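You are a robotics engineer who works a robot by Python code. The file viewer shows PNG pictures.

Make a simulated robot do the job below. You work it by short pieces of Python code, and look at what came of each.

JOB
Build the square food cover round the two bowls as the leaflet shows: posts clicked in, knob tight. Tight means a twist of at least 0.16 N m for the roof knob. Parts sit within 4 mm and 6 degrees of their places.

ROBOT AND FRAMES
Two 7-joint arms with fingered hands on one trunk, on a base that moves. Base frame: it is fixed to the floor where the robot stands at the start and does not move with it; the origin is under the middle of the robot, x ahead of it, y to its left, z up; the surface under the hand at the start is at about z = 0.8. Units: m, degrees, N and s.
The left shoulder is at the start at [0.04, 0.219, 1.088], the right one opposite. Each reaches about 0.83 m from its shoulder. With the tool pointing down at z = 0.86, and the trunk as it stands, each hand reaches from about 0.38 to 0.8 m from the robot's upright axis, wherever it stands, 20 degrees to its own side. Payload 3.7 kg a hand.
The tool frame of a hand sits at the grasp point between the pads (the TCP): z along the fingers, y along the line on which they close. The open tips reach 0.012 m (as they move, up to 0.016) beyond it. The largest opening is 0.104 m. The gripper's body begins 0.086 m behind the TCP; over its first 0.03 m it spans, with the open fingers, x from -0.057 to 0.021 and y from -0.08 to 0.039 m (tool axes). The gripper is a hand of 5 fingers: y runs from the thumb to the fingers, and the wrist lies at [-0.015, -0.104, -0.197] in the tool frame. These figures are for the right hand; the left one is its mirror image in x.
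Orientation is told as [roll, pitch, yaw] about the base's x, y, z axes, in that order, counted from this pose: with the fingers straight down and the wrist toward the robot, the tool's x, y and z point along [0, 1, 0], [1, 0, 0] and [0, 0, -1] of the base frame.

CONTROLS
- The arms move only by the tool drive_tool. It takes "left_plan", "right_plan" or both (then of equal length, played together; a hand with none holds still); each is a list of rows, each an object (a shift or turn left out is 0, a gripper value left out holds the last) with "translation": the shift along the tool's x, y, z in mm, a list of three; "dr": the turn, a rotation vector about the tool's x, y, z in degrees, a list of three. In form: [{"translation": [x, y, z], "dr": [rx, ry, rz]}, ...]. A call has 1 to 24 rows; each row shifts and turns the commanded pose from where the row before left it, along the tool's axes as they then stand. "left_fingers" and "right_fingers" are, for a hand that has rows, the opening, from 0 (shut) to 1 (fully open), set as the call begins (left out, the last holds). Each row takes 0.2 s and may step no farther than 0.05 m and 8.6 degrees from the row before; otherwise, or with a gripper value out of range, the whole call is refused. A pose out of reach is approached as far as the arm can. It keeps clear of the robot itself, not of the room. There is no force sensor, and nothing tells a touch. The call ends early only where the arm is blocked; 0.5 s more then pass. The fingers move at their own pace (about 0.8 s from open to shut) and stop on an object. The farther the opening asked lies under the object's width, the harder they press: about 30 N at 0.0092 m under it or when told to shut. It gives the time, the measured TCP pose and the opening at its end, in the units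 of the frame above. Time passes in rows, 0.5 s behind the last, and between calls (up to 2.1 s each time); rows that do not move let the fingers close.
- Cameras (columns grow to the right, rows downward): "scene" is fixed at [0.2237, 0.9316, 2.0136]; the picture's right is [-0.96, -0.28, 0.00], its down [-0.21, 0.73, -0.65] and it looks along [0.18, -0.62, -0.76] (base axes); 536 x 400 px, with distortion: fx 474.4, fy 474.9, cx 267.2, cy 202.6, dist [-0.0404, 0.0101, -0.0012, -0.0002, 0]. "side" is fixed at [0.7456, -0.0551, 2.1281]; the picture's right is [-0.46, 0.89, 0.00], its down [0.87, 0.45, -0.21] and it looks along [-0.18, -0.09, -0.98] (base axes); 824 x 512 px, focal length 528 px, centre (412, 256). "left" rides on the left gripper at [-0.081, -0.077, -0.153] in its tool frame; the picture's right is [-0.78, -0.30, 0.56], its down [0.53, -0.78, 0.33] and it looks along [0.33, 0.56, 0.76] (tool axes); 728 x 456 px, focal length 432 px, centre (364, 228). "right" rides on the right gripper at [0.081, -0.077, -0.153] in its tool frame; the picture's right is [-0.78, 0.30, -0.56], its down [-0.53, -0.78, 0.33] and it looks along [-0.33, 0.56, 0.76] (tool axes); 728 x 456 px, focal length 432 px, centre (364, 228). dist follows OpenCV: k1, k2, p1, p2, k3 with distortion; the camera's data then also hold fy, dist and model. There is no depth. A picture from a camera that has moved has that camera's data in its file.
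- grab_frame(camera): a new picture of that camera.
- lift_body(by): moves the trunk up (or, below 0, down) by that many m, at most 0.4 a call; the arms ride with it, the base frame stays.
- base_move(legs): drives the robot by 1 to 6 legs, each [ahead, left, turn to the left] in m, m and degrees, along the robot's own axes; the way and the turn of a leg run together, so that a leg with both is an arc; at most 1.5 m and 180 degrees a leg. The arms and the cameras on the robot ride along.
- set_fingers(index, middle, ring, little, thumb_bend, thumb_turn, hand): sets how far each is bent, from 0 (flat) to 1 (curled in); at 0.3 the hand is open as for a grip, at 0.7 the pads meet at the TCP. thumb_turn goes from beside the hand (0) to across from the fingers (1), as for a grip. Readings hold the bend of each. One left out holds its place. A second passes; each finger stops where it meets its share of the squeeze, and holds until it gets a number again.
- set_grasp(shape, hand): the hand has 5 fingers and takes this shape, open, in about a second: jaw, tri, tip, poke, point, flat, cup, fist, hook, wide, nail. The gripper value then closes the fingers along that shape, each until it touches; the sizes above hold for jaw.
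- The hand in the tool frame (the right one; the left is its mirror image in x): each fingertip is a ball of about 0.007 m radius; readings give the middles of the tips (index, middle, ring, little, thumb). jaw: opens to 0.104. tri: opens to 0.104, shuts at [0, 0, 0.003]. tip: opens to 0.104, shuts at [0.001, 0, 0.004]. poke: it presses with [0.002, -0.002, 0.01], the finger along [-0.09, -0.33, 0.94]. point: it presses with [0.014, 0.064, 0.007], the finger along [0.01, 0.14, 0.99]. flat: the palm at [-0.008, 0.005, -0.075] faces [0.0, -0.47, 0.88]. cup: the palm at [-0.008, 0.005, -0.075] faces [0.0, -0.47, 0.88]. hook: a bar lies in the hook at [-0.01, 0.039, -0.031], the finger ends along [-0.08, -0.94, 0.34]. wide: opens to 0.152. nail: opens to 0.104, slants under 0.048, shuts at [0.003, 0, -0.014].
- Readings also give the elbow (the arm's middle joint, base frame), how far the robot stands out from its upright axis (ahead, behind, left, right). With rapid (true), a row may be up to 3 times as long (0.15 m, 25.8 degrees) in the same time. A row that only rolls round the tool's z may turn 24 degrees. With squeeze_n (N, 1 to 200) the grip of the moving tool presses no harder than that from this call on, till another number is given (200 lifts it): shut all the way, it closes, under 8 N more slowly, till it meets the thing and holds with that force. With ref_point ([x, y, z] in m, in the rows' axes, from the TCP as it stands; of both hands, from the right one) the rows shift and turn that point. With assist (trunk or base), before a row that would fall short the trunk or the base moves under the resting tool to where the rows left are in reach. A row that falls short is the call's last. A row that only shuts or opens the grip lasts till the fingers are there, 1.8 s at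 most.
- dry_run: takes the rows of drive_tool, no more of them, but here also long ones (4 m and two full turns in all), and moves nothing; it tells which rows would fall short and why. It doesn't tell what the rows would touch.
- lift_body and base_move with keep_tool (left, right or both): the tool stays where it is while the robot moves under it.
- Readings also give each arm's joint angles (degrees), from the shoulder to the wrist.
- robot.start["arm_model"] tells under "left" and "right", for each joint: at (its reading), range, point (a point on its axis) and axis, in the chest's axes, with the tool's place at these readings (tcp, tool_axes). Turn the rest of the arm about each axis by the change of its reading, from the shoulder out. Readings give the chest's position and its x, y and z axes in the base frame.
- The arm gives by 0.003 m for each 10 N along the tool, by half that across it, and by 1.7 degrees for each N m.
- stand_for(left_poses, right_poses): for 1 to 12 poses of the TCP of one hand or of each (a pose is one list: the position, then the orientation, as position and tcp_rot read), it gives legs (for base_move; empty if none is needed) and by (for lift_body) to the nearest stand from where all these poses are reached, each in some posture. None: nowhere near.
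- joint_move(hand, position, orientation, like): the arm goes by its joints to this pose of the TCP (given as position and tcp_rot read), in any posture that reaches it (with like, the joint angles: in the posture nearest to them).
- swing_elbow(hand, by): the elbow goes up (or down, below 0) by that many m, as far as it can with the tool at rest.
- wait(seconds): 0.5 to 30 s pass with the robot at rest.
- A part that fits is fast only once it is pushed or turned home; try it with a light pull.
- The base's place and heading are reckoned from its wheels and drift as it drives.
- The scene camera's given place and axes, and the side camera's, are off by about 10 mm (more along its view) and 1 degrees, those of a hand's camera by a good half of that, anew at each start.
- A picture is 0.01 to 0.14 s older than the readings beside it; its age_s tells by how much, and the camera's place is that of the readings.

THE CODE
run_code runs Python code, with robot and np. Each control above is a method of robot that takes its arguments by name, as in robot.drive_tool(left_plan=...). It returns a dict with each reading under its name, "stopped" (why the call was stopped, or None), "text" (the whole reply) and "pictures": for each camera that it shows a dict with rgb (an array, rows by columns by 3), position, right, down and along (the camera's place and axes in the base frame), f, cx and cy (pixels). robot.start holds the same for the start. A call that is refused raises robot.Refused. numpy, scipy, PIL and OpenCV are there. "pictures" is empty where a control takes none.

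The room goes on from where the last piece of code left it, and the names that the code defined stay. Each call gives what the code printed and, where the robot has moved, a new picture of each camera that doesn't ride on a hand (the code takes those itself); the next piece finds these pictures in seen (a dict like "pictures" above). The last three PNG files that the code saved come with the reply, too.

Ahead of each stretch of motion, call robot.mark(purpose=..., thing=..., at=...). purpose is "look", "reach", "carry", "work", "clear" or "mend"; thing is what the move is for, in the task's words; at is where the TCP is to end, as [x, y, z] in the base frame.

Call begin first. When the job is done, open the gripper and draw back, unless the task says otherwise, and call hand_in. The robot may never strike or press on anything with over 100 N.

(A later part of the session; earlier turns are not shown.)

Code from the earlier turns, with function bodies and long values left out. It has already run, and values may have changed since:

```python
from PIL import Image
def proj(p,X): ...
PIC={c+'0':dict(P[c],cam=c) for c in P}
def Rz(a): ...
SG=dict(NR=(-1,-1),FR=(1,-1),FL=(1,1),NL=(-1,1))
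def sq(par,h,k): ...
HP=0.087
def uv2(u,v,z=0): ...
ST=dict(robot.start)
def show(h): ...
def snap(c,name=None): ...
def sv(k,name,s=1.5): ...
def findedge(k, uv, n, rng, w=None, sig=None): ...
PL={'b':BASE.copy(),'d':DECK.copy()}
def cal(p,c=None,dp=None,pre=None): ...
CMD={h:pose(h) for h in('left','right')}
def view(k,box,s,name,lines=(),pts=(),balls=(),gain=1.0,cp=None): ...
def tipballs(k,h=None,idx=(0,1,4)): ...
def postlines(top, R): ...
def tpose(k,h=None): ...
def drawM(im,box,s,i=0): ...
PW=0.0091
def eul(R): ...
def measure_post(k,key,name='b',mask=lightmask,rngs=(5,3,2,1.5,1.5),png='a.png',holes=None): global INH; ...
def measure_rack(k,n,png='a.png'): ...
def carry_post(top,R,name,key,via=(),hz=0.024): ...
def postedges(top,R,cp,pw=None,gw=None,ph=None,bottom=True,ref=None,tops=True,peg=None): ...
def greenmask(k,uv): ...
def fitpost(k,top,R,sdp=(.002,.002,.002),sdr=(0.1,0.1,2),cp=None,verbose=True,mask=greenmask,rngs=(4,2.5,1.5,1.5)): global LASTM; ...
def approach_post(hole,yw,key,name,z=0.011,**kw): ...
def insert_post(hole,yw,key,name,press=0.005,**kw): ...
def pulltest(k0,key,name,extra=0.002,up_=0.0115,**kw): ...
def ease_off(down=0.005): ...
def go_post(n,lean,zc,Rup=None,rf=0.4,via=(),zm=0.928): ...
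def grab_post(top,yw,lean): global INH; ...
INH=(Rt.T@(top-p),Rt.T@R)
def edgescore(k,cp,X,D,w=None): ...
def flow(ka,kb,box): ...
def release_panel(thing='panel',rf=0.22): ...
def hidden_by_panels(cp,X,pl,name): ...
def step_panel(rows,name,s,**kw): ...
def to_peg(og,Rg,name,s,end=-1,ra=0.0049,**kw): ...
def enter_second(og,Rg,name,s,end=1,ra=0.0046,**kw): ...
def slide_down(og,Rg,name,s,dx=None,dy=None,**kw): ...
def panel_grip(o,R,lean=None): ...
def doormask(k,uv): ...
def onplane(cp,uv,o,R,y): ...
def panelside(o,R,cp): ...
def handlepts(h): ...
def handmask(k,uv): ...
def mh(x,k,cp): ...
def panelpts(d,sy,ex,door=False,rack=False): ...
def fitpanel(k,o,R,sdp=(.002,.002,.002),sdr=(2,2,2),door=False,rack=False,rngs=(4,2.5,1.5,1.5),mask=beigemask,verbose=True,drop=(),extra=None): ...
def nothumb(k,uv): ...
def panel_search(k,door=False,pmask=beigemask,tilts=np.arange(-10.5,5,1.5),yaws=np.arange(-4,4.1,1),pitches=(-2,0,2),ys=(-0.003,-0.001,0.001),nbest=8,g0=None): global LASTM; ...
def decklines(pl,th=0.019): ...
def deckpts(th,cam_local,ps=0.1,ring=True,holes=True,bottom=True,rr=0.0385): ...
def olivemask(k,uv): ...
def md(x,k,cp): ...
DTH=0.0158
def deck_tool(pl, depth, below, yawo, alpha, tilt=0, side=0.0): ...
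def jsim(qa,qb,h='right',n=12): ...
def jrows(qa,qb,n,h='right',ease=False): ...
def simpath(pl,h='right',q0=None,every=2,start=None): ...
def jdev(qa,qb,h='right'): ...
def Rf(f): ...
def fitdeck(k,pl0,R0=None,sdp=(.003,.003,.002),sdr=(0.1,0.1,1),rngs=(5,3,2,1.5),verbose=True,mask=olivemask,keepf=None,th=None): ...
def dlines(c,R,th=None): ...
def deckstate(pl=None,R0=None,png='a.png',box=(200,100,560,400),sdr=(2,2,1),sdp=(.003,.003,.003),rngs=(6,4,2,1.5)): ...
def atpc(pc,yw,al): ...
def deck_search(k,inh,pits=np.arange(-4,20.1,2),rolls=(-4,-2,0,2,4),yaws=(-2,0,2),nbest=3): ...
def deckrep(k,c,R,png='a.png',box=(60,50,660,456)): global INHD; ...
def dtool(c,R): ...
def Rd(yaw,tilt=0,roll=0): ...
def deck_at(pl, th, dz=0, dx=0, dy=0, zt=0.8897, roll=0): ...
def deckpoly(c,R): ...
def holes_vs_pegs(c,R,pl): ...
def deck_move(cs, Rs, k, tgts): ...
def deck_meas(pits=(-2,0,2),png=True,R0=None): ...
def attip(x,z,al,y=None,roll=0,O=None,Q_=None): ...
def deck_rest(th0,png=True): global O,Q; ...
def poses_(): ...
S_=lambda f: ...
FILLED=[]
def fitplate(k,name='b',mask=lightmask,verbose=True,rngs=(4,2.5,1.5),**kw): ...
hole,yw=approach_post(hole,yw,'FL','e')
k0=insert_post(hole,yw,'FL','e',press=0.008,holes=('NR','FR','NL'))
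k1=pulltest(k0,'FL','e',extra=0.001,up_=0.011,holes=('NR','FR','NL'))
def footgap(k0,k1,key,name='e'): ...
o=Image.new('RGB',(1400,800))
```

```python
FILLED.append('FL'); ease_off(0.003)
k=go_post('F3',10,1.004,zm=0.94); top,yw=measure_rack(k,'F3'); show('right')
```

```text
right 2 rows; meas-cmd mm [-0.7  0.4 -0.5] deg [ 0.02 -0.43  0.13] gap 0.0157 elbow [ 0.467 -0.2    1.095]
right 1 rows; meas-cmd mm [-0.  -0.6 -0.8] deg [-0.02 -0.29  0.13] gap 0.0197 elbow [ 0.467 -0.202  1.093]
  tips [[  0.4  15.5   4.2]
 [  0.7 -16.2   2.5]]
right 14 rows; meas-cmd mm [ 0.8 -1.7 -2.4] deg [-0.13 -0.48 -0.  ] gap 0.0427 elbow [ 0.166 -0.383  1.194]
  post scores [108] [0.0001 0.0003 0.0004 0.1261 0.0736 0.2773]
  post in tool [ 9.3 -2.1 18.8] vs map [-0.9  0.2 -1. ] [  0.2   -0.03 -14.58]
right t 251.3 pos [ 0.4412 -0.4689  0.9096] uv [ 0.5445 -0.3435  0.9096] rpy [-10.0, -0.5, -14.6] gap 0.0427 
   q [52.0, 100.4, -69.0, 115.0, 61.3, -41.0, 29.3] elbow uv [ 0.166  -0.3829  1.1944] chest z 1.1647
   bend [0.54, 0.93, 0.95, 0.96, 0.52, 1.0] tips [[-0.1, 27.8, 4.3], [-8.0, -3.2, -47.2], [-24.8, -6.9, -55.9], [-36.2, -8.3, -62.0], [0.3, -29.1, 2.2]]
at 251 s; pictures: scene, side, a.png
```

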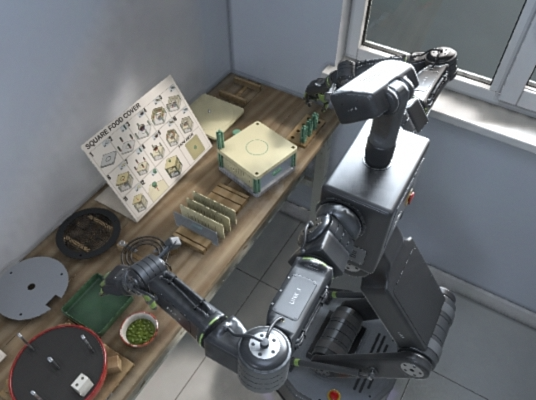

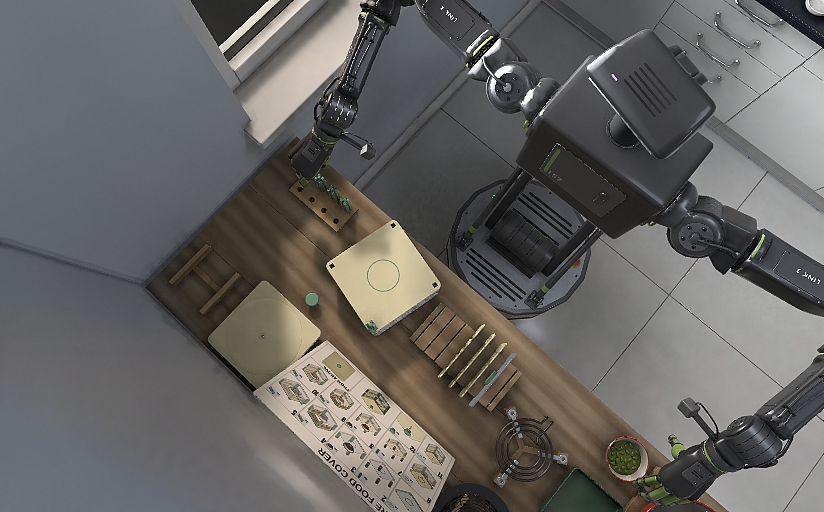

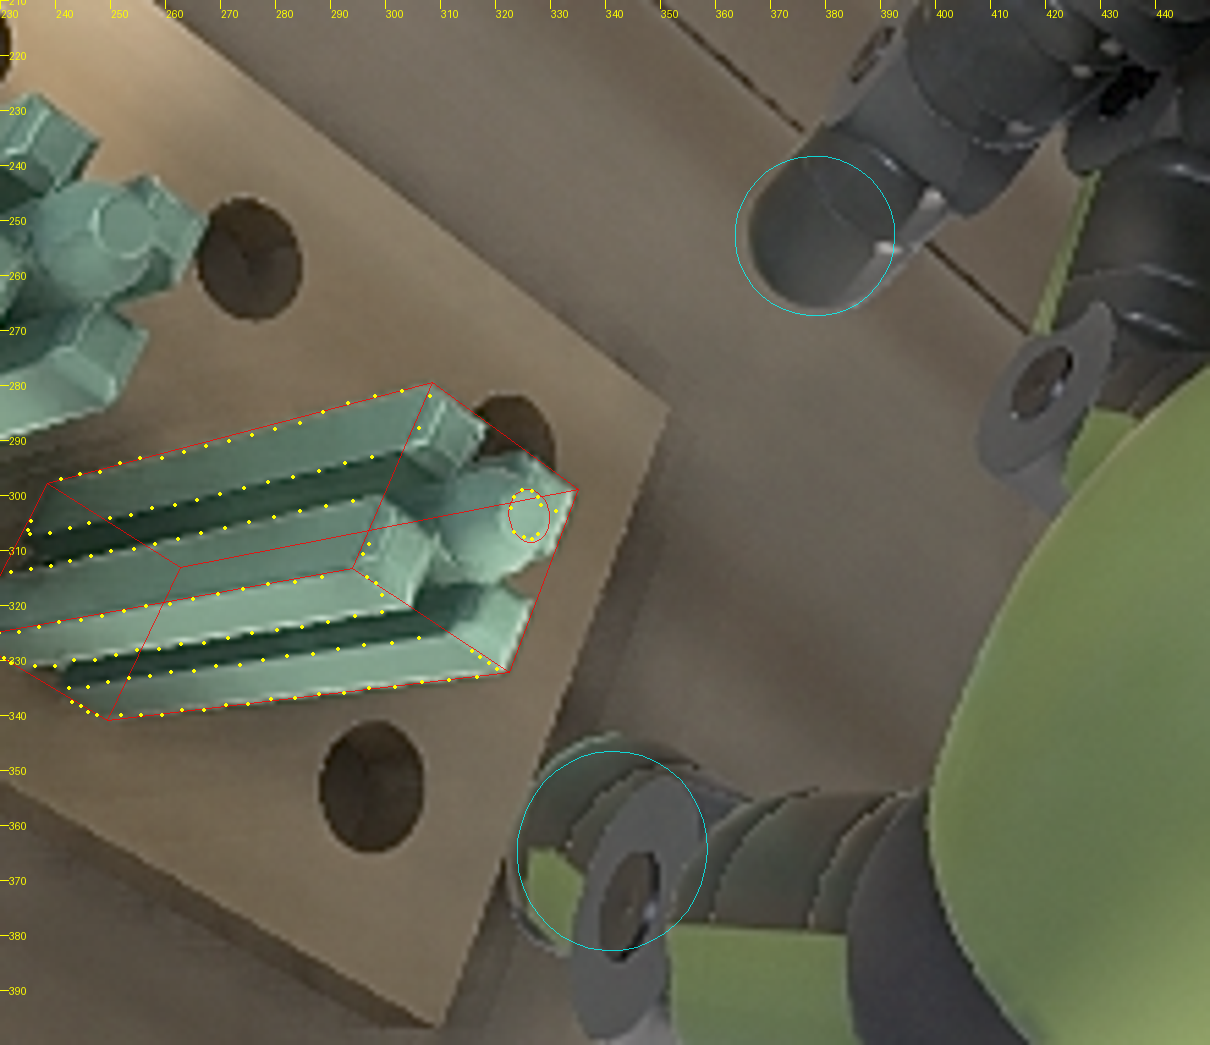

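```python
top,R=grab_post(top,yw,10)
assert 0.013<ST['right_finger_gap']<0.019
k=carry_post(top,R,'e','FR',via=[(uv2(0.592,-0.322,0.948),-17),(uv2(0.655,-0.225,1.004),-25)]); show('right')
hole,yw=measure_post(k,'FR','e')
```

```text
right 5 rows; meas-cmd mm [-1.2  1.8 -1.2] deg [-0.03 -0.1   0.08] gap 0.0244 elbow [ 0.175 -0.384  1.184]
  post scores [112] [0.0001 0.0003 0.0003 0.1312 0.0722 0.2329]
  grip error [ 1.  -1.   1.3] [  0.    -0.01 -15.36]
right 2 rows; meas-cmd mm [-2.2 -0.4 -0.3] deg [ 0.12 -0.2   0.19] gap 0.0124 elbow [ 0.175 -0.384  1.184]
  post scores [58, 58, 55, 51, 43] [0.0003 0.0007 0.0007 0.3168 0.1823 0.3497]
  held: post in tool [ -3.8   8.3 -10.8] [ 3.33  1.94 -0.32]
  tip in post [  5.3   0.7 -15.6]
  tip in post [-22.5   6.8 -15.2]
Traceback (most recent call last):
  File "code212", line 3, in <module>
    assert 0.013<ST['right_finger_gap']<0.019
           ^^^^^^^^^^^^^^^^^^^^^^^^^^^^^^^^^^
AssertionError
at 254 s; pictures: scene, side, c.png
```

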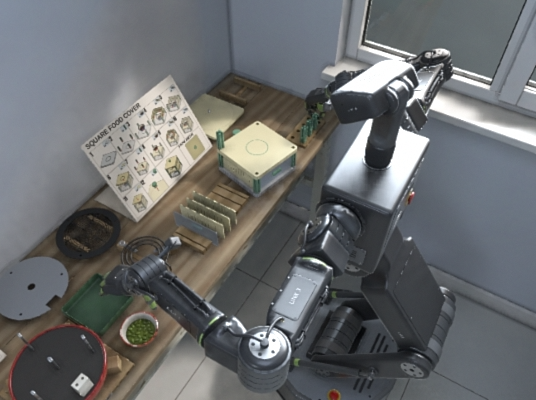

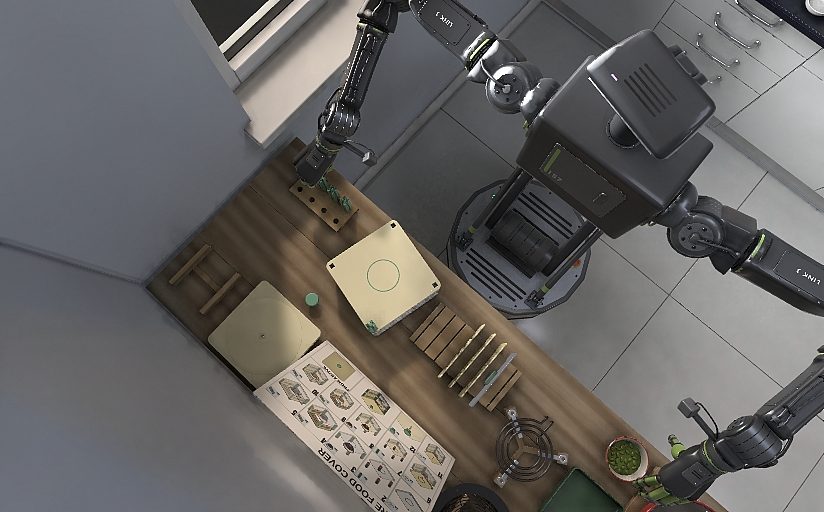

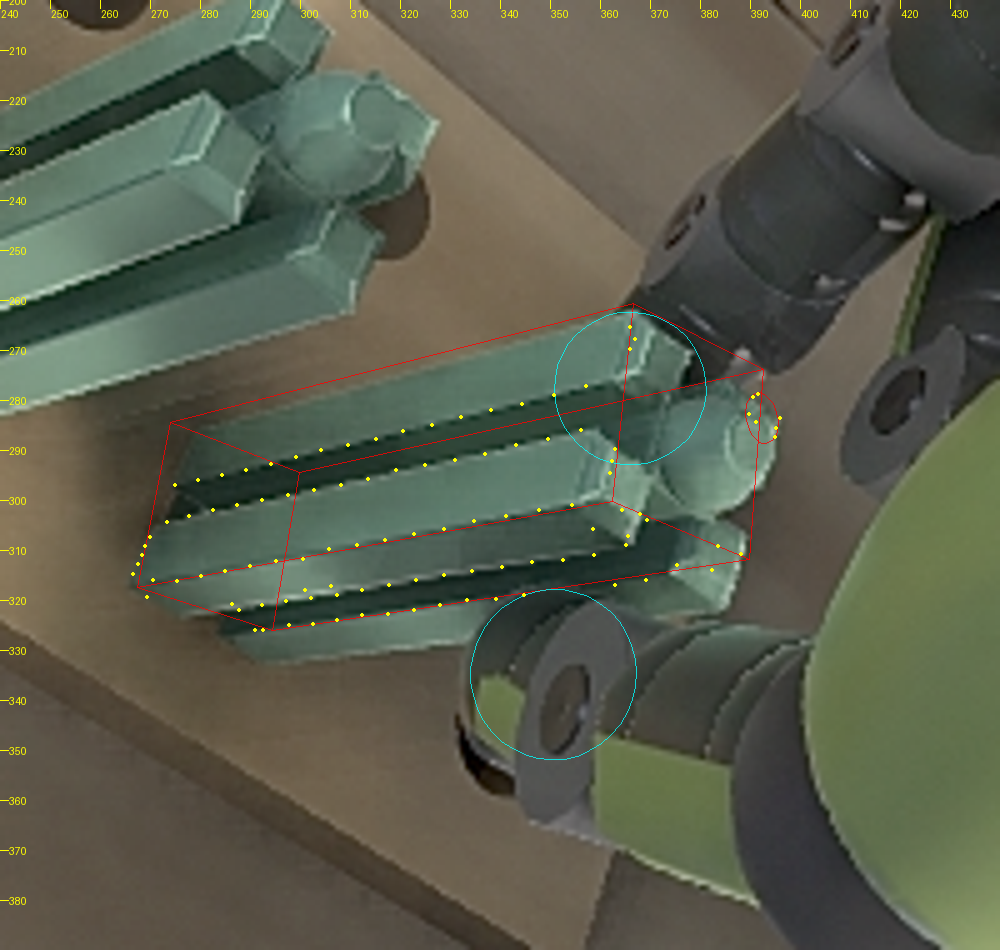

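```python
def refit_held(k,g0=(np.array([0.0024,0,-0.0205]),None),yw=-14.6):
    global INH
    p,Rt=tpose(k); best=None
    for dx in (-0.0015,0,0.0015):
        for dy in (-0.0015,0,0.0015):
            t0_=p+Rt@(g0[0]+[dx,dy,0]); 
            t,R_,cv=fitpost(k,t0_,Rz(yw),sdp=(.002,.002,.001),sdr=(2,2,4),rngs=(3,2,1.5,1.5),verbose=False)
            X,D=postedges(t,R_,cal(PIC[k])); sc=edgescore(k,cal(PIC[k]),X,D,greenmask(k,proj(cal(PIC[k]),X)))
            if best is None or sc>best[0]: best=(sc,t,R_,LASTM)
    sc,t,R_,M=best; globals()['LASTM']=M; INH=(Rt.T@(t-p),Rt.T@R_); print('  held: post in tool',(INH[0]*1000).round(1),eul(R_),round(sc))
    for X,_ in tipballs(k,idx=(0,4)): print('  tip in post',(R_.T@(X-t)*1000).round(1))
    box=(240,200,440,390); im=view(k,box,5,None,lines=postlines(t,R_),balls=tipballs(k,idx=(0,4)),gain=1.4); drawM(im,box,5).save('c.png')
    CMD['right']=(p,Rt); return t,R_
k=snap('right'); top,R=refit_held(k); show('right')
```

```text
held: post in tool [  2.9  -1.4 -22. ] [ -1.46  -0.55 -12.84] 2621
  tip in post [ 13.4  -5.6 -25.9]
  tip in post [-15.   -5.8 -23.9]
right t 254.1 pos [ 0.4378 -0.4669  0.8677] uv [ 0.5408 -0.3424  0.8677] rpy [-10.0, -0.1, -14.5] gap 0.0124 
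   q [49.1, 97.8, -73.2, 113.1, 53.0, -36.6, 35.5] elbow uv [ 0.1754 -0.3836  1.1838] chest z 1.1647
   bend [0.65, 0.94, 0.96, 0.97, 0.65, 1.0] tips [[1.7, 12.5, 4.2], [-8.9, -4.1, -48.8], [-24.9, -6.6, -57.2], [-36.6, -8.2, -63.3], [0.4, -15.9, 2.7]]
at 254 s; pictures: c.png
```

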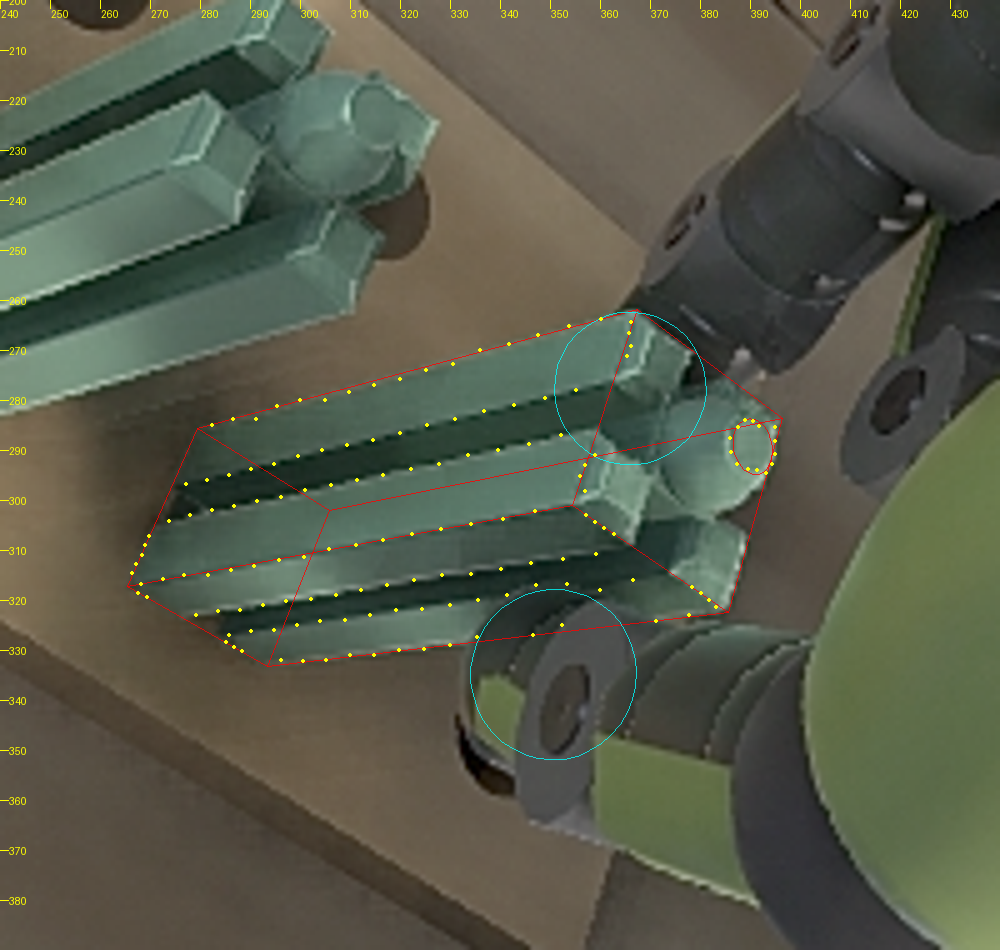

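```python
k=carry_post(top,R,'e','FR',via=[(uv2(0.592,-0.322,0.948),-17),(uv2(0.655,-0.225,1.004),-25)]); show('right')
hole,yw=measure_post(k,'FR','e',rngs=(3,2,1.5,1.5))
```

```text
right 12 rows; meas-cmd mm [ 1.4 -2.6  0.1] deg [0.04 0.14 0.36] gap 0.0125 elbow [ 0.379 -0.316  1.114]
right t 257.4 pos [ 0.6215 -0.3318  0.9849] uv [ 0.6848 -0.1656  0.9849] rpy [-8.8, 0.8, -30.3] gap 0.0125 
   q [72.4, 55.1, -62.7, 104.2, 47.9, -92.2, 53.7] elbow uv [ 0.3791 -0.3157  1.1135] chest z 1.164
   bend [0.65, 1.0, 1.0, 1.0, 0.64, 1.0] tips [[2.3, 11.9, 4.1], [-7.8, -2.0, -59.1], [-24.9, -5.1, -64.5], [-36.9, -5.1, -70.3], [1.0, -15.2, 3.6]]
  post scores [106, 125, 124, 113, 108] [0.0001 0.0003 0.0004 0.1257 0.0531 0.1919]
  in-hand bottom [16.1 -2.  52.8] change [ 1.5 -1.5 -0.6] rot change [2.4 0.1 1.7]
  fit: n 65 used 63 inl 59 medres px 0.12
  deck d [ 0.7  0.3 -2.4] [ 0.02  0.08 -0.08] sd [0.08 0.07 0.25] [0.09 0.09 0.05] score 56
  bottom-hole mm [ 0.42  0.02 27.75] tilt/yaw [ 0.04  2.32 -1.63]
at 257 s; pictures: scene, side, a.png
```

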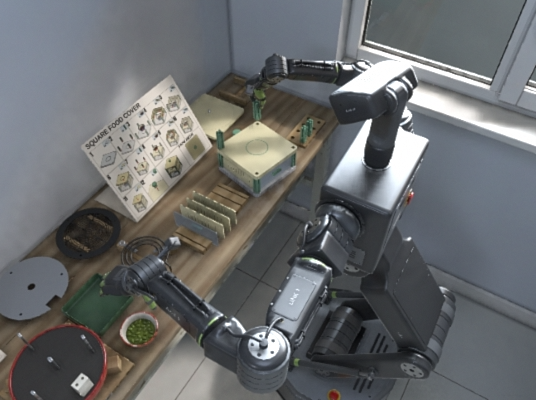

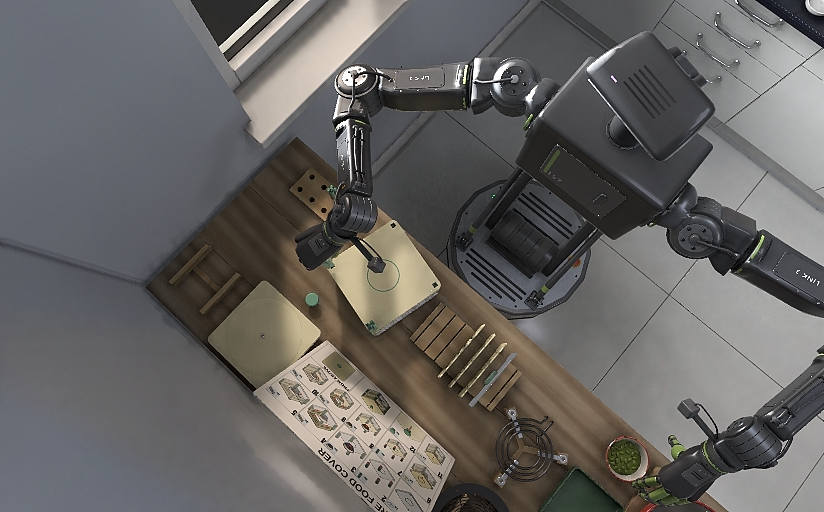

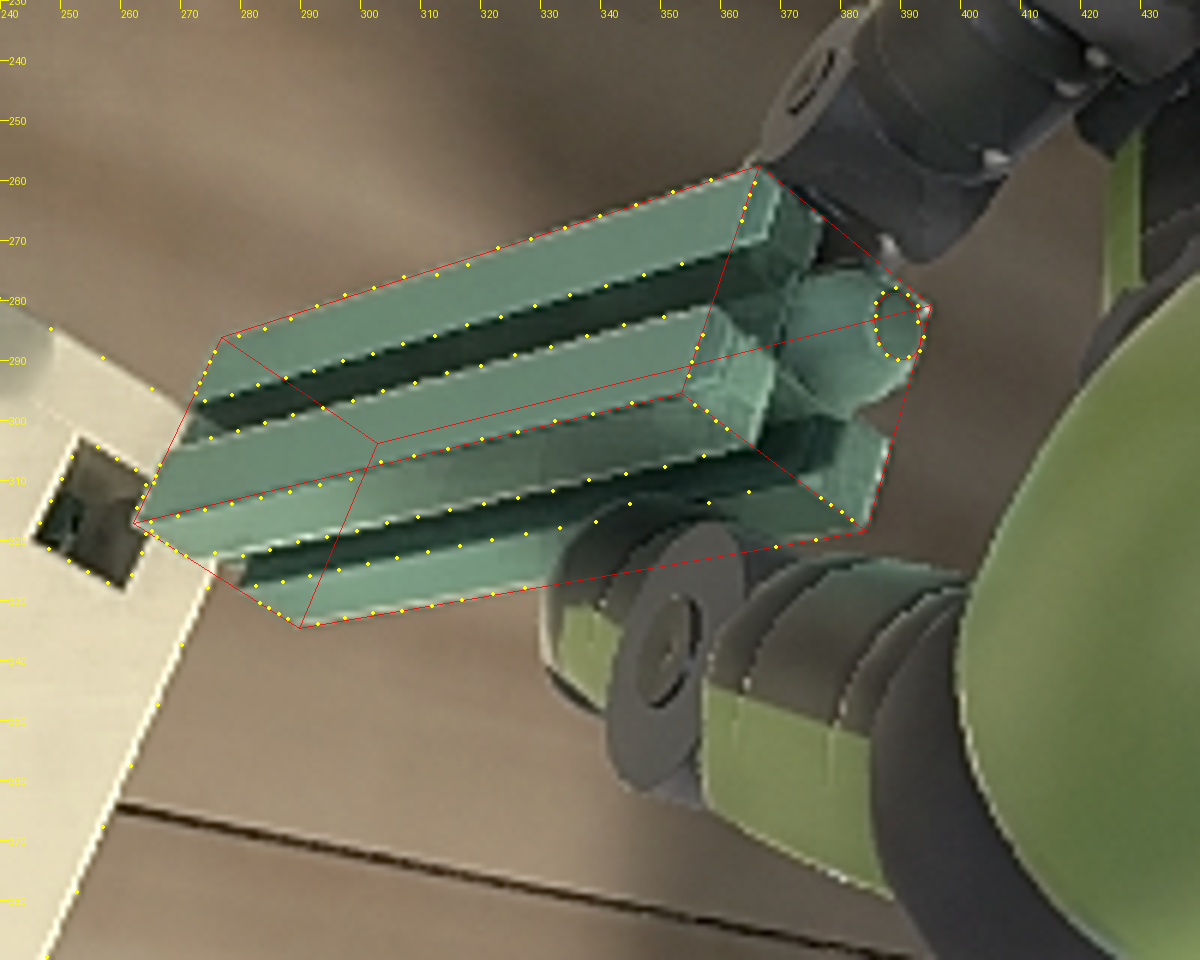

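```python
hole,yw=approach_post(hole,yw,'FR','e',rngs=(3,2,1.5,1.5))
```

```text
right 4 rows; meas-cmd mm [ 1.   0.5 -1.4] deg [ 0.22  0.04 -0.19] gap 0.0125 elbow [ 0.373 -0.321  1.106]
  lag [-0.7  1.  -1.3]
  post scores [98, 116, 119, 99, 102] [0.0001 0.0004 0.0004 0.1899 0.0772 0.2348]
  in-hand bottom [16.1 -1.9 53.5] change [-0.   0.1  0.6] rot change [0.3 0.2 0.1]
  fit: n 66 used 51 inl 44 medres px 0.15
  deck d [ 0.5 -0.2 -2.3] [ 0.07  0.07 -0.19] sd [0.09 0.08 0.25] [0.09 0.09 0.06] score 42
  bottom-hole mm [-0.15  1.79  9.1 ] tilt/yaw [ 0.65  0.35 -0.37]
at 259 s; pictures: scene, side, a.png
```

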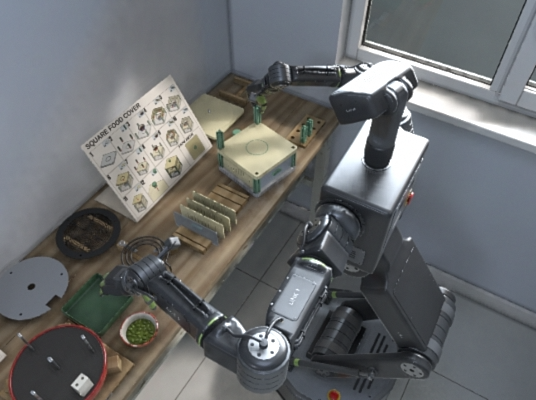

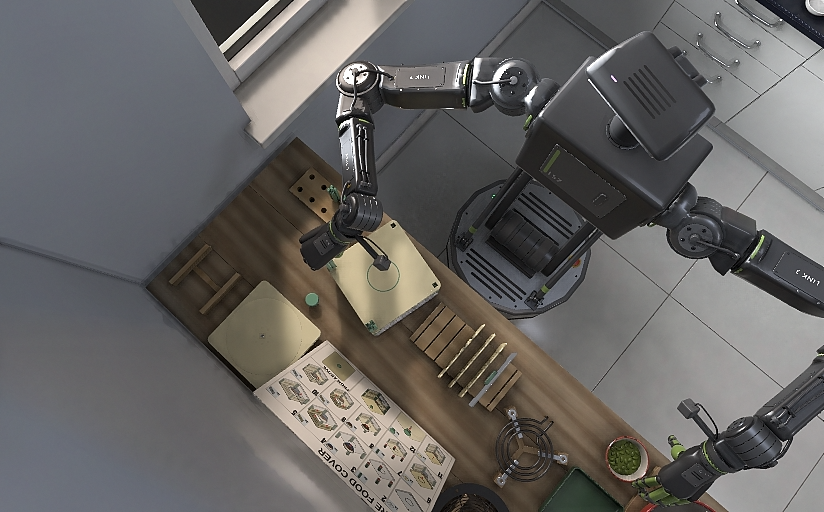

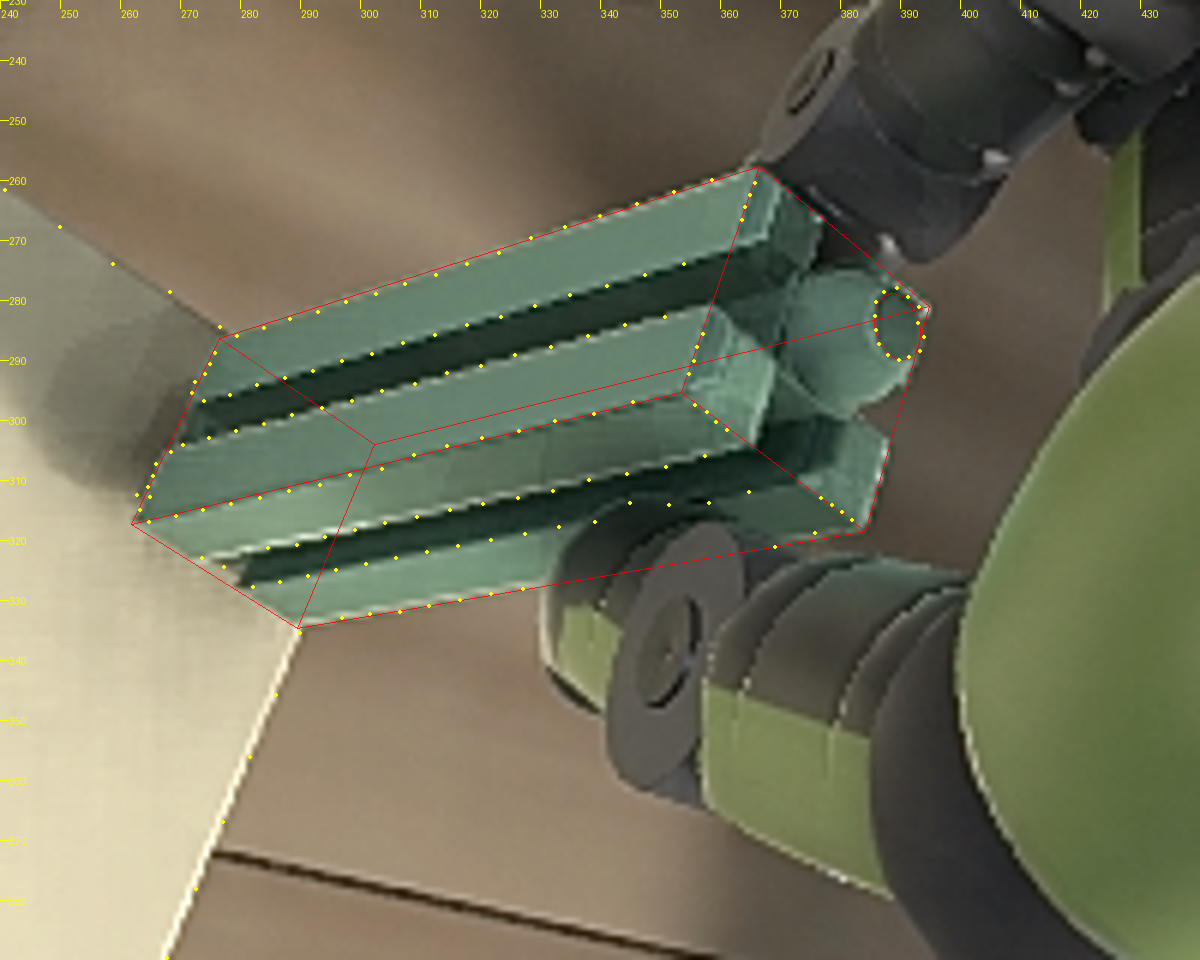

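```python
k0=insert_post(hole,yw,'FR','e',press=0.008,holes=('NR','NL'),rngs=(3,2,1.5,1.5)); show('right')
```

```text
right 6 rows; meas-cmd mm [1.2 0.4 7.1] deg [-0.37 -0.72  0.16] gap 0.0126 elbow [ 0.368 -0.321  1.101]
  lag [0.7 0.1 7.1]
  post scores [102, 122, 123, 105, 97] [0.0001 0.0004 0.0004 0.1546 0.0739 0.2254]
  in-hand bottom [15.5 -2.6 51.1] change [-0.6 -0.7 -2.3] rot change [ 0.9  0.3 -0.7]
  fit: n 50 used 48 inl 46 medres px 0.12
  deck d [-0.2  0.6 -0.1] [-0.01 -0.    0.06] sd [0.07 0.07 0.24] [0.08 0.09 0.06] score 43
  bottom-hole mm [ 0.68 -1.08 -0.87] tilt/yaw [0.13 0.32 0.42]
right t 260.2 pos [ 0.6204 -0.3298  0.9579] uv [ 0.6832 -0.164   0.9579] rpy [-9.1, -2.5, -28.5] gap 0.0126 
   q [67.8, 56.8, -63.9, 107.6, 42.3, -87.1, 56.2] elbow uv [ 0.3676 -0.3208  1.1007] chest z 1.1643
   bend [0.65, 1.0, 1.0, 1.0, 0.64, 1.0] tips [[2.3, 11.9, 4.1], [-7.8, -2.0, -59.1], [-24.9, -5.1, -64.5], [-36.9, -5.1, -70.3], [1.0, -15.2, 3.5]]
at 260 s; pictures: scene, side, a.png
```

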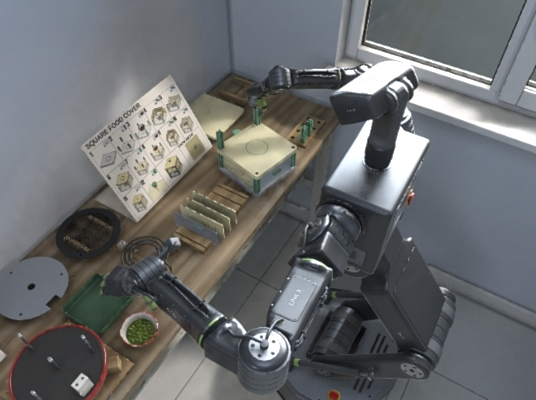

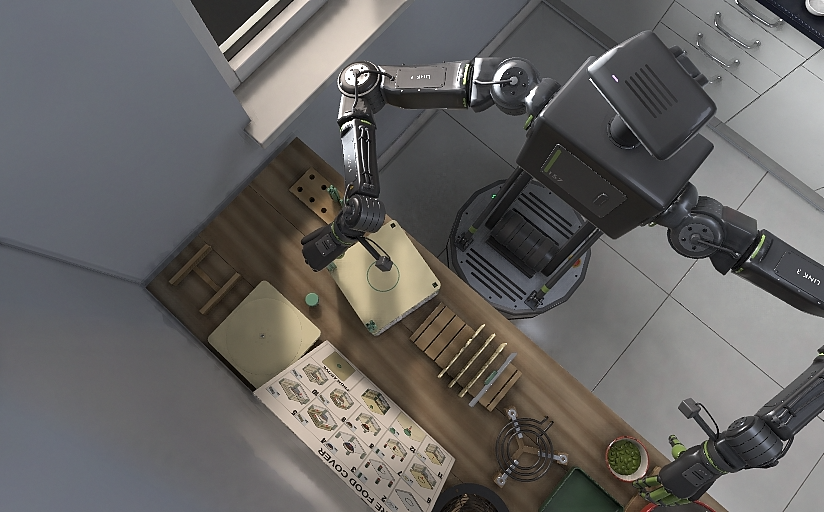

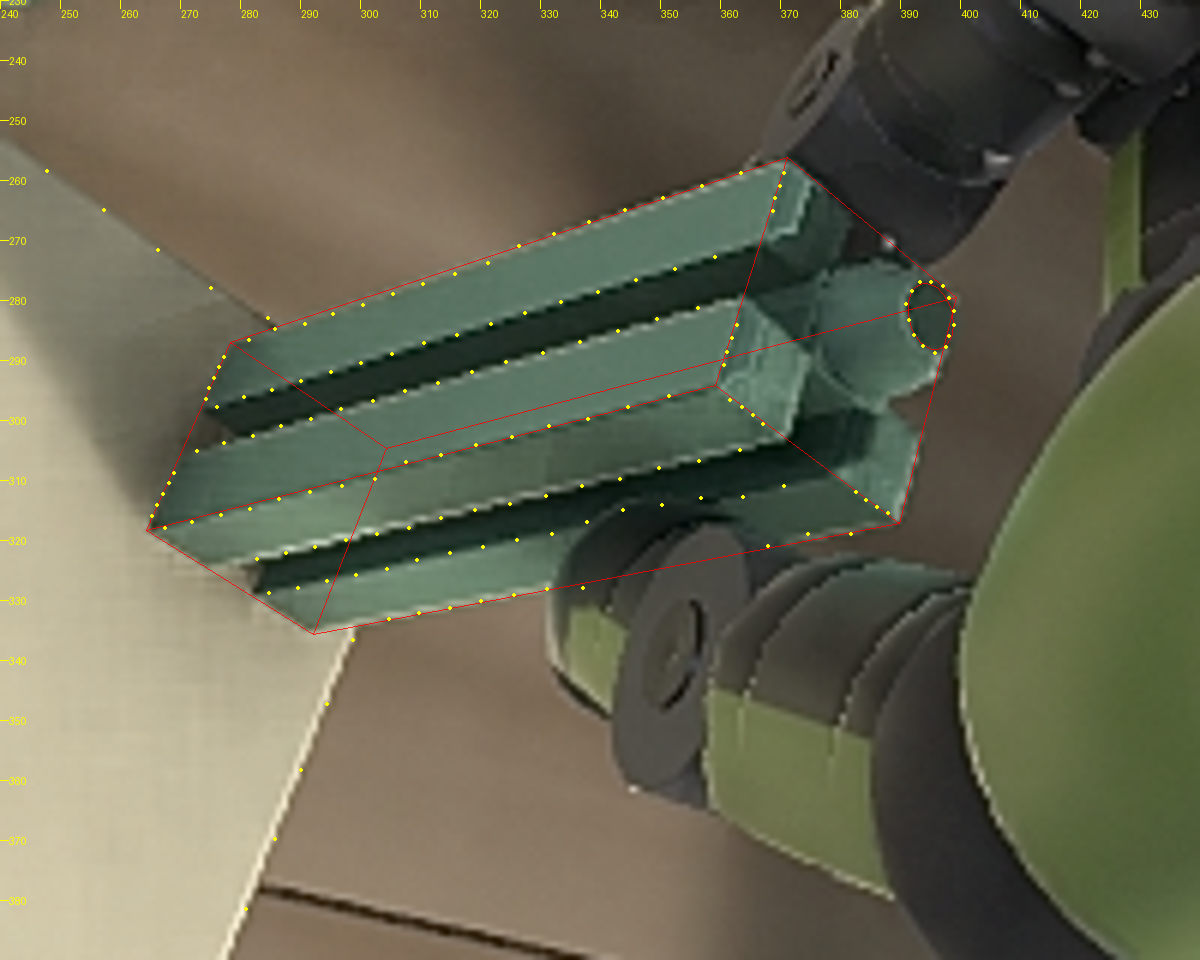

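```python
def pull2(k0,key,holes,up_=0.012,extra=0):
    k1=pulltest(k0,key,'e',extra=extra,up_=up_,holes=holes); footgap(k0,k1,key)
    hole=sq(PL['e'],HP,key); u=proj(cal(PIC[k0]),hole); box=(int(u[0])-40,int(u[1])-35,int(u[0])+30,int(u[1])+35)
    o=Image.new('RGB',(1410,700)); o.paste(view(k0,box,10,None,gain=1.3),(0,0)); o.paste(view(k1,box,10,None,gain=1.3),(710,0)); o.save('b.png'); return k1
k1=pull2(k0,'FR',('NR','NL'),up_=0.0125)
```

```text
right 3 rows; meas-cmd mm [-0.7  1.1  0.4] deg [-0.4  -0.14  0.25] gap 0.0125 elbow [ 0.369 -0.324  1.105]
  hand rose mm [-0.8 -0.4  5.6] lag [-0.  -0.3  0.1]
  apparent gap, side, post z, plate shift: before (0.9, 0.43, 905.0, array([0.1 , 0.28, 0.43]), array([-0.2,  0.6])) after (1.46, 0.23, 908.4, array([-0.54, -0.06,  0.01]), array([-0.2,  0.6]))
right185 [[np.float64(2.04), 38], [np.float64(0.47), 13]]
right186 [[np.float64(2.35), 39], [np.float64(1.15), 15]]
at 262 s; pictures: scene, side, b.png
```

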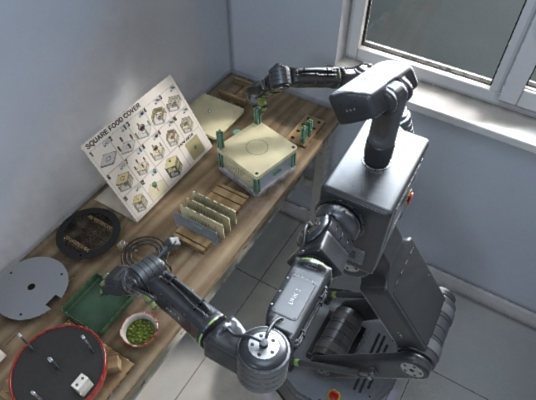

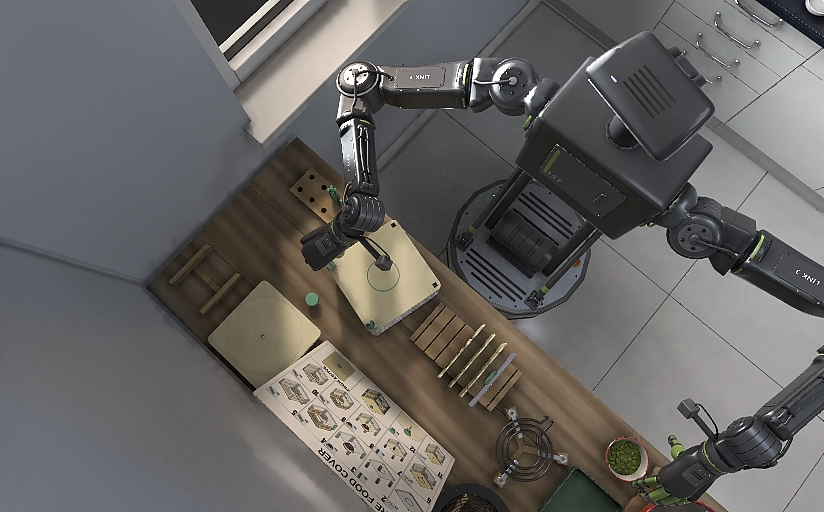

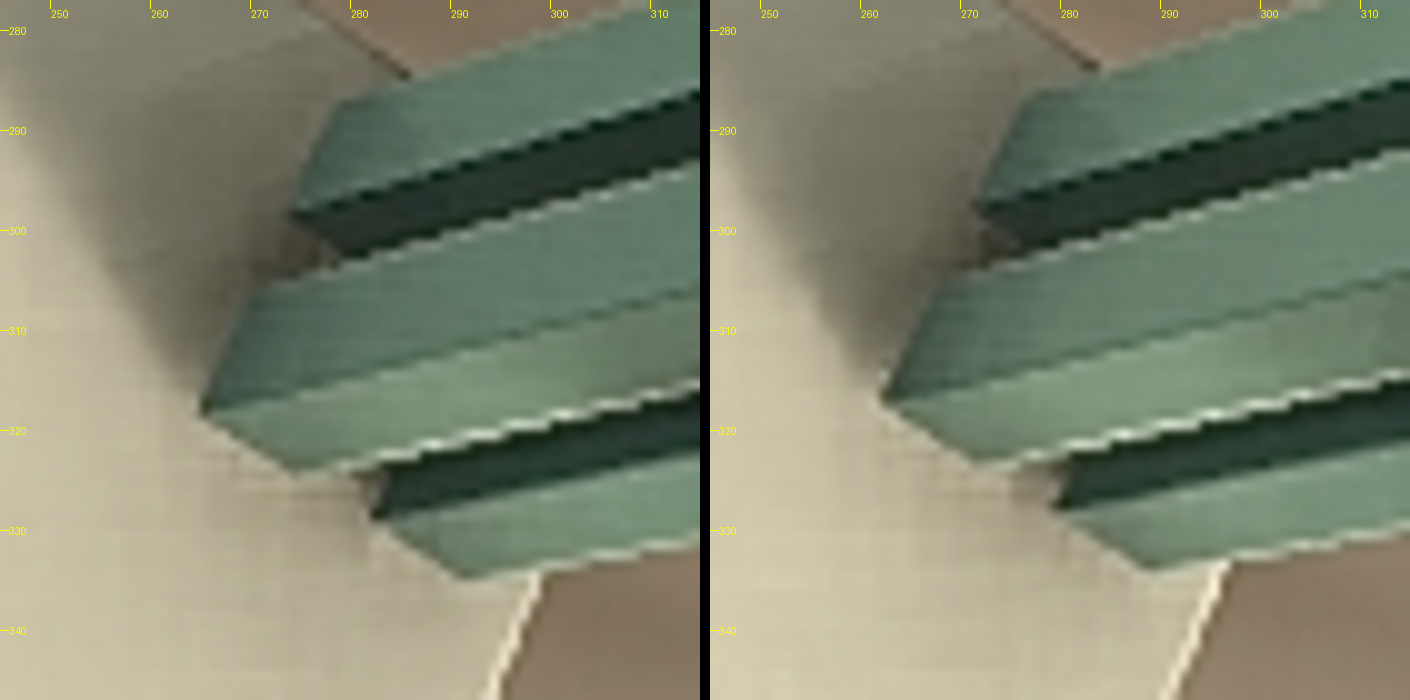

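```python
for kk in (k0,k1):
    c,R,sc=fitdeck(kk,PL['e'],sdp=(.002,.002,.003),sdr=(1,1,.4),rngs=(5,3,1.5),verbose=False); print(kk,(c+R@[HP,-HP,0]).round(4),eul(R))
sv(k1,'a.png',1.6)
```

```text
right185 [ 0.6222 -0.3227  0.9057] [ -0.04  -0.09 -28.82]
right186 [ 0.6218 -0.3229  0.9092] [ -0.53  -0.36 -29.12]
at 262 s; pictures: a.png
```

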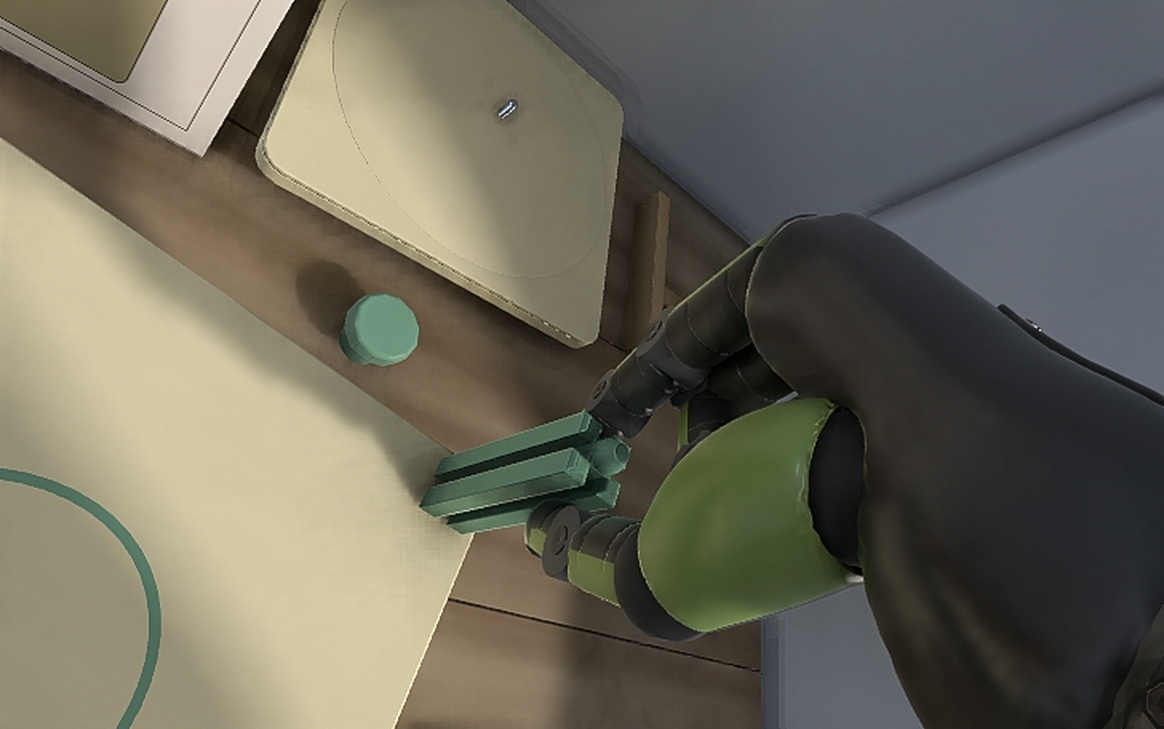

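```python
KROOF=[k0,k1]
FILLED.append('FR'); ease_off(0.0045)
k=go_post('F2',0,1.003,zm=0.945); top,yw=measure_rack(k,'F2'); show('right')
```

```text
right 2 rows; meas-cmd mm [0.3 2.2 0.9] deg [-0.31 -0.19  0.25] gap 0.0137 elbow [ 0.37  -0.322  1.103]
right 1 rows; meas-cmd mm [-0.1  2.   0.7] deg [-0.4  -0.14  0.15] gap 0.0187 elbow [ 0.367 -0.319  1.102]
  tips [[  0.8  15.1   4.2]
 [  1.1 -17.4   3.4]]
right 9 rows; meas-cmd mm [ 1.1  1.  -0.1] deg [-0.24 -0.14  0.1 ] gap 0.0414 elbow [ 0.166 -0.381  1.198]
  post scores [120] [0.0001 0.0002 0.0005 0.1395 0.0938 0.2848]
  post in tool [ 6.4 -1.  23.3] vs map [-0.1  1.2  0.5] [  0.19  -0.07 -14.14]
right t 268.0 pos [ 0.4516 -0.4258  0.9119] uv [ 0.5438 -0.2992  0.9119] rpy [-0.2, -0.2, -14.5] gap 0.0414 
   q [50.2, 100.3, -66.6, 116.5, 70.9, -38.3, 28.8] elbow uv [ 0.1661 -0.3806  1.1975] chest z 1.1659
   bend [0.53, 0.93, 0.95, 0.97, 0.53, 1.0] tips [[0.3, 27.7, 4.3], [-8.3, -3.8, -48.3], [-24.9, -7.2, -56.0], [-36.1, -7.7, -62.5], [0.5, -28.6, 2.1]]
at 268 s; pictures: scene, side, a.png
```

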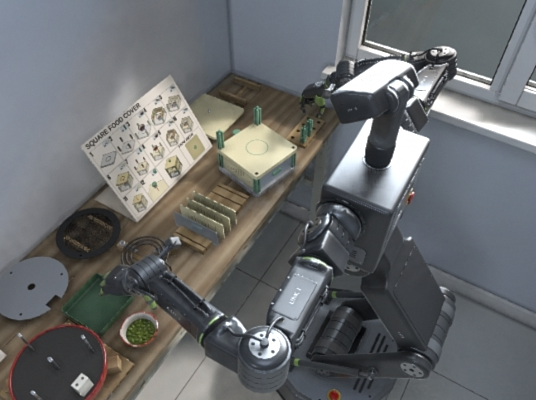

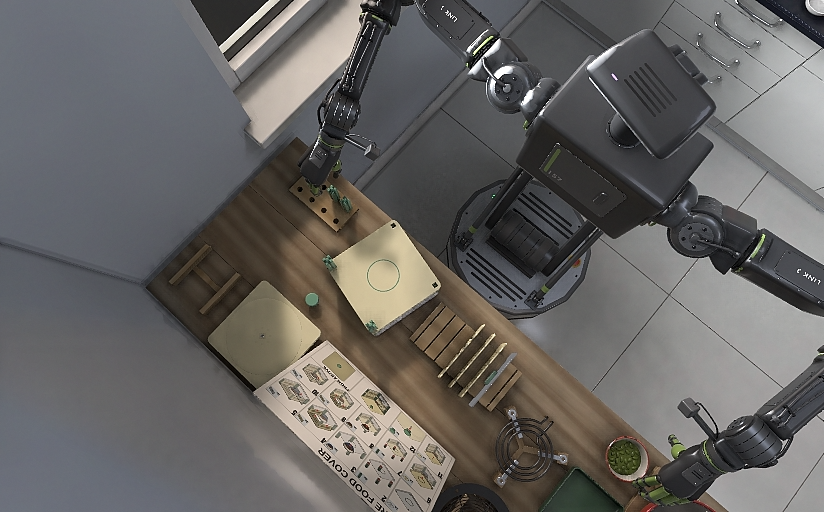

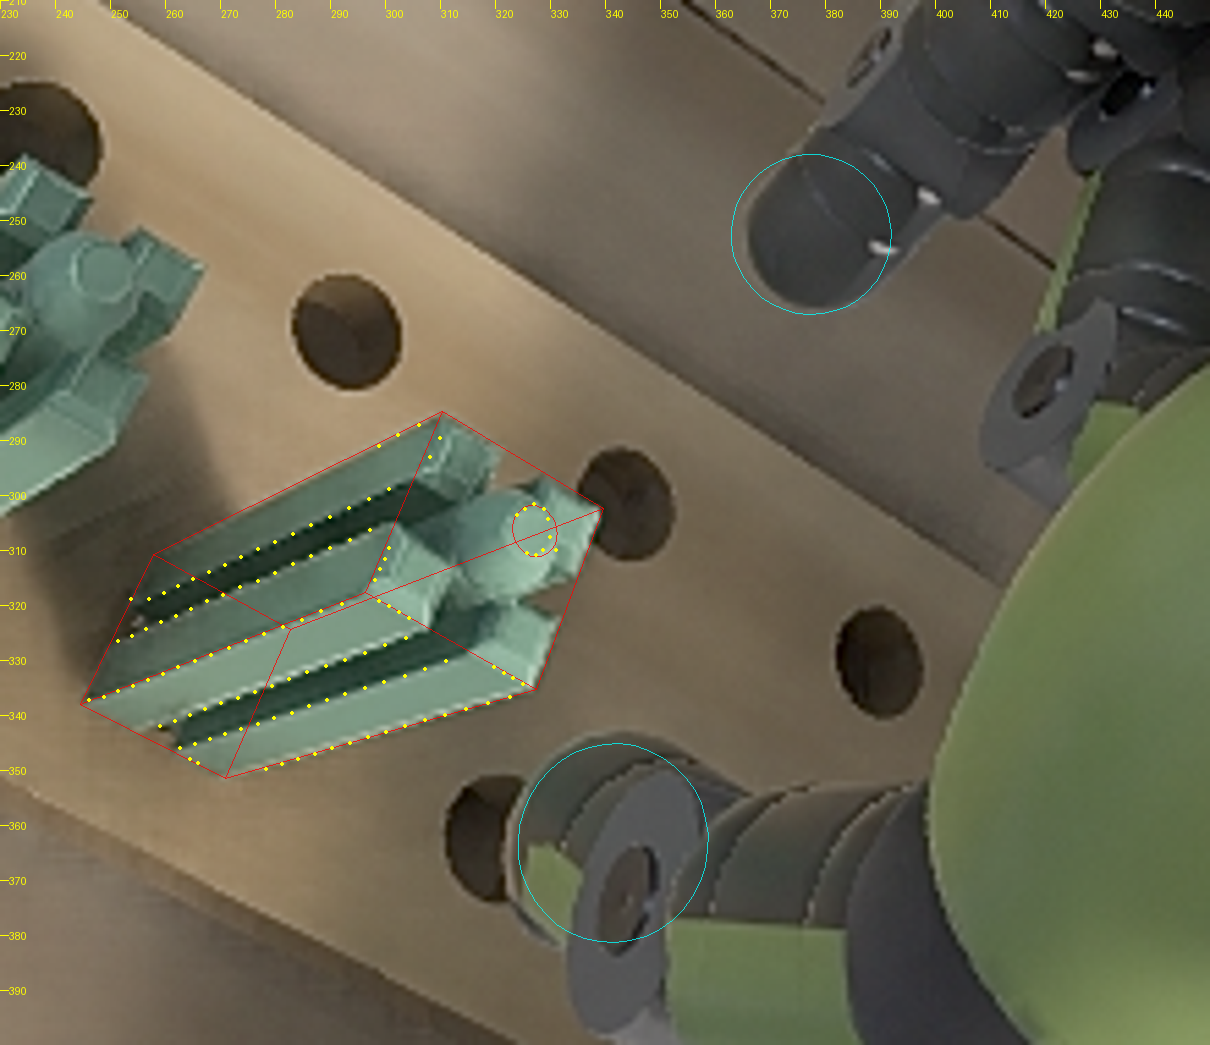

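```python
top,R=grab_post(top,yw,0)
k=snap('right'); top,R=refit_held(k,g0=(np.array([0.006,0,-0.020]),None))
```

```text
right 5 rows; meas-cmd mm [-0.6 -0.3 -0.6] deg [-0.24 -0.14 -0.36] gap 0.025 elbow [ 0.18  -0.383  1.189]
  post scores [118] [0.0001 0.0002 0.0003 0.1081 0.0797 0.2233]
  grip error [ 0.2  0.3 -0.1] [  0.23   0.07 -15.89]
right 2 rows; meas-cmd mm [-1.  -0.2  0.6] deg [-0.06  0.   -0.02] gap 0.0154 elbow [ 0.18  -0.383  1.189]
  post scores [108, 115, 110, 109, 99] [0.0002 0.0003 0.0004 0.1238 0.0938 0.25  ]
  held: post in tool [  7.2   2.1 -20.4] [ -0.98   2.48 -13.45]
  tip in post [ 13.6  -5.7 -24.1]
  tip in post [-13.9  -6.7 -24.9]
  held: post in tool [  7.1   2.2 -20.2] [ -0.95   2.54 -13.5 ] 2824
  tip in post [ 13.4  -5.6 -23.8]
  tip in post [-14.   -6.6 -24.7]
at 271 s; pictures: scene, side, c.png
```

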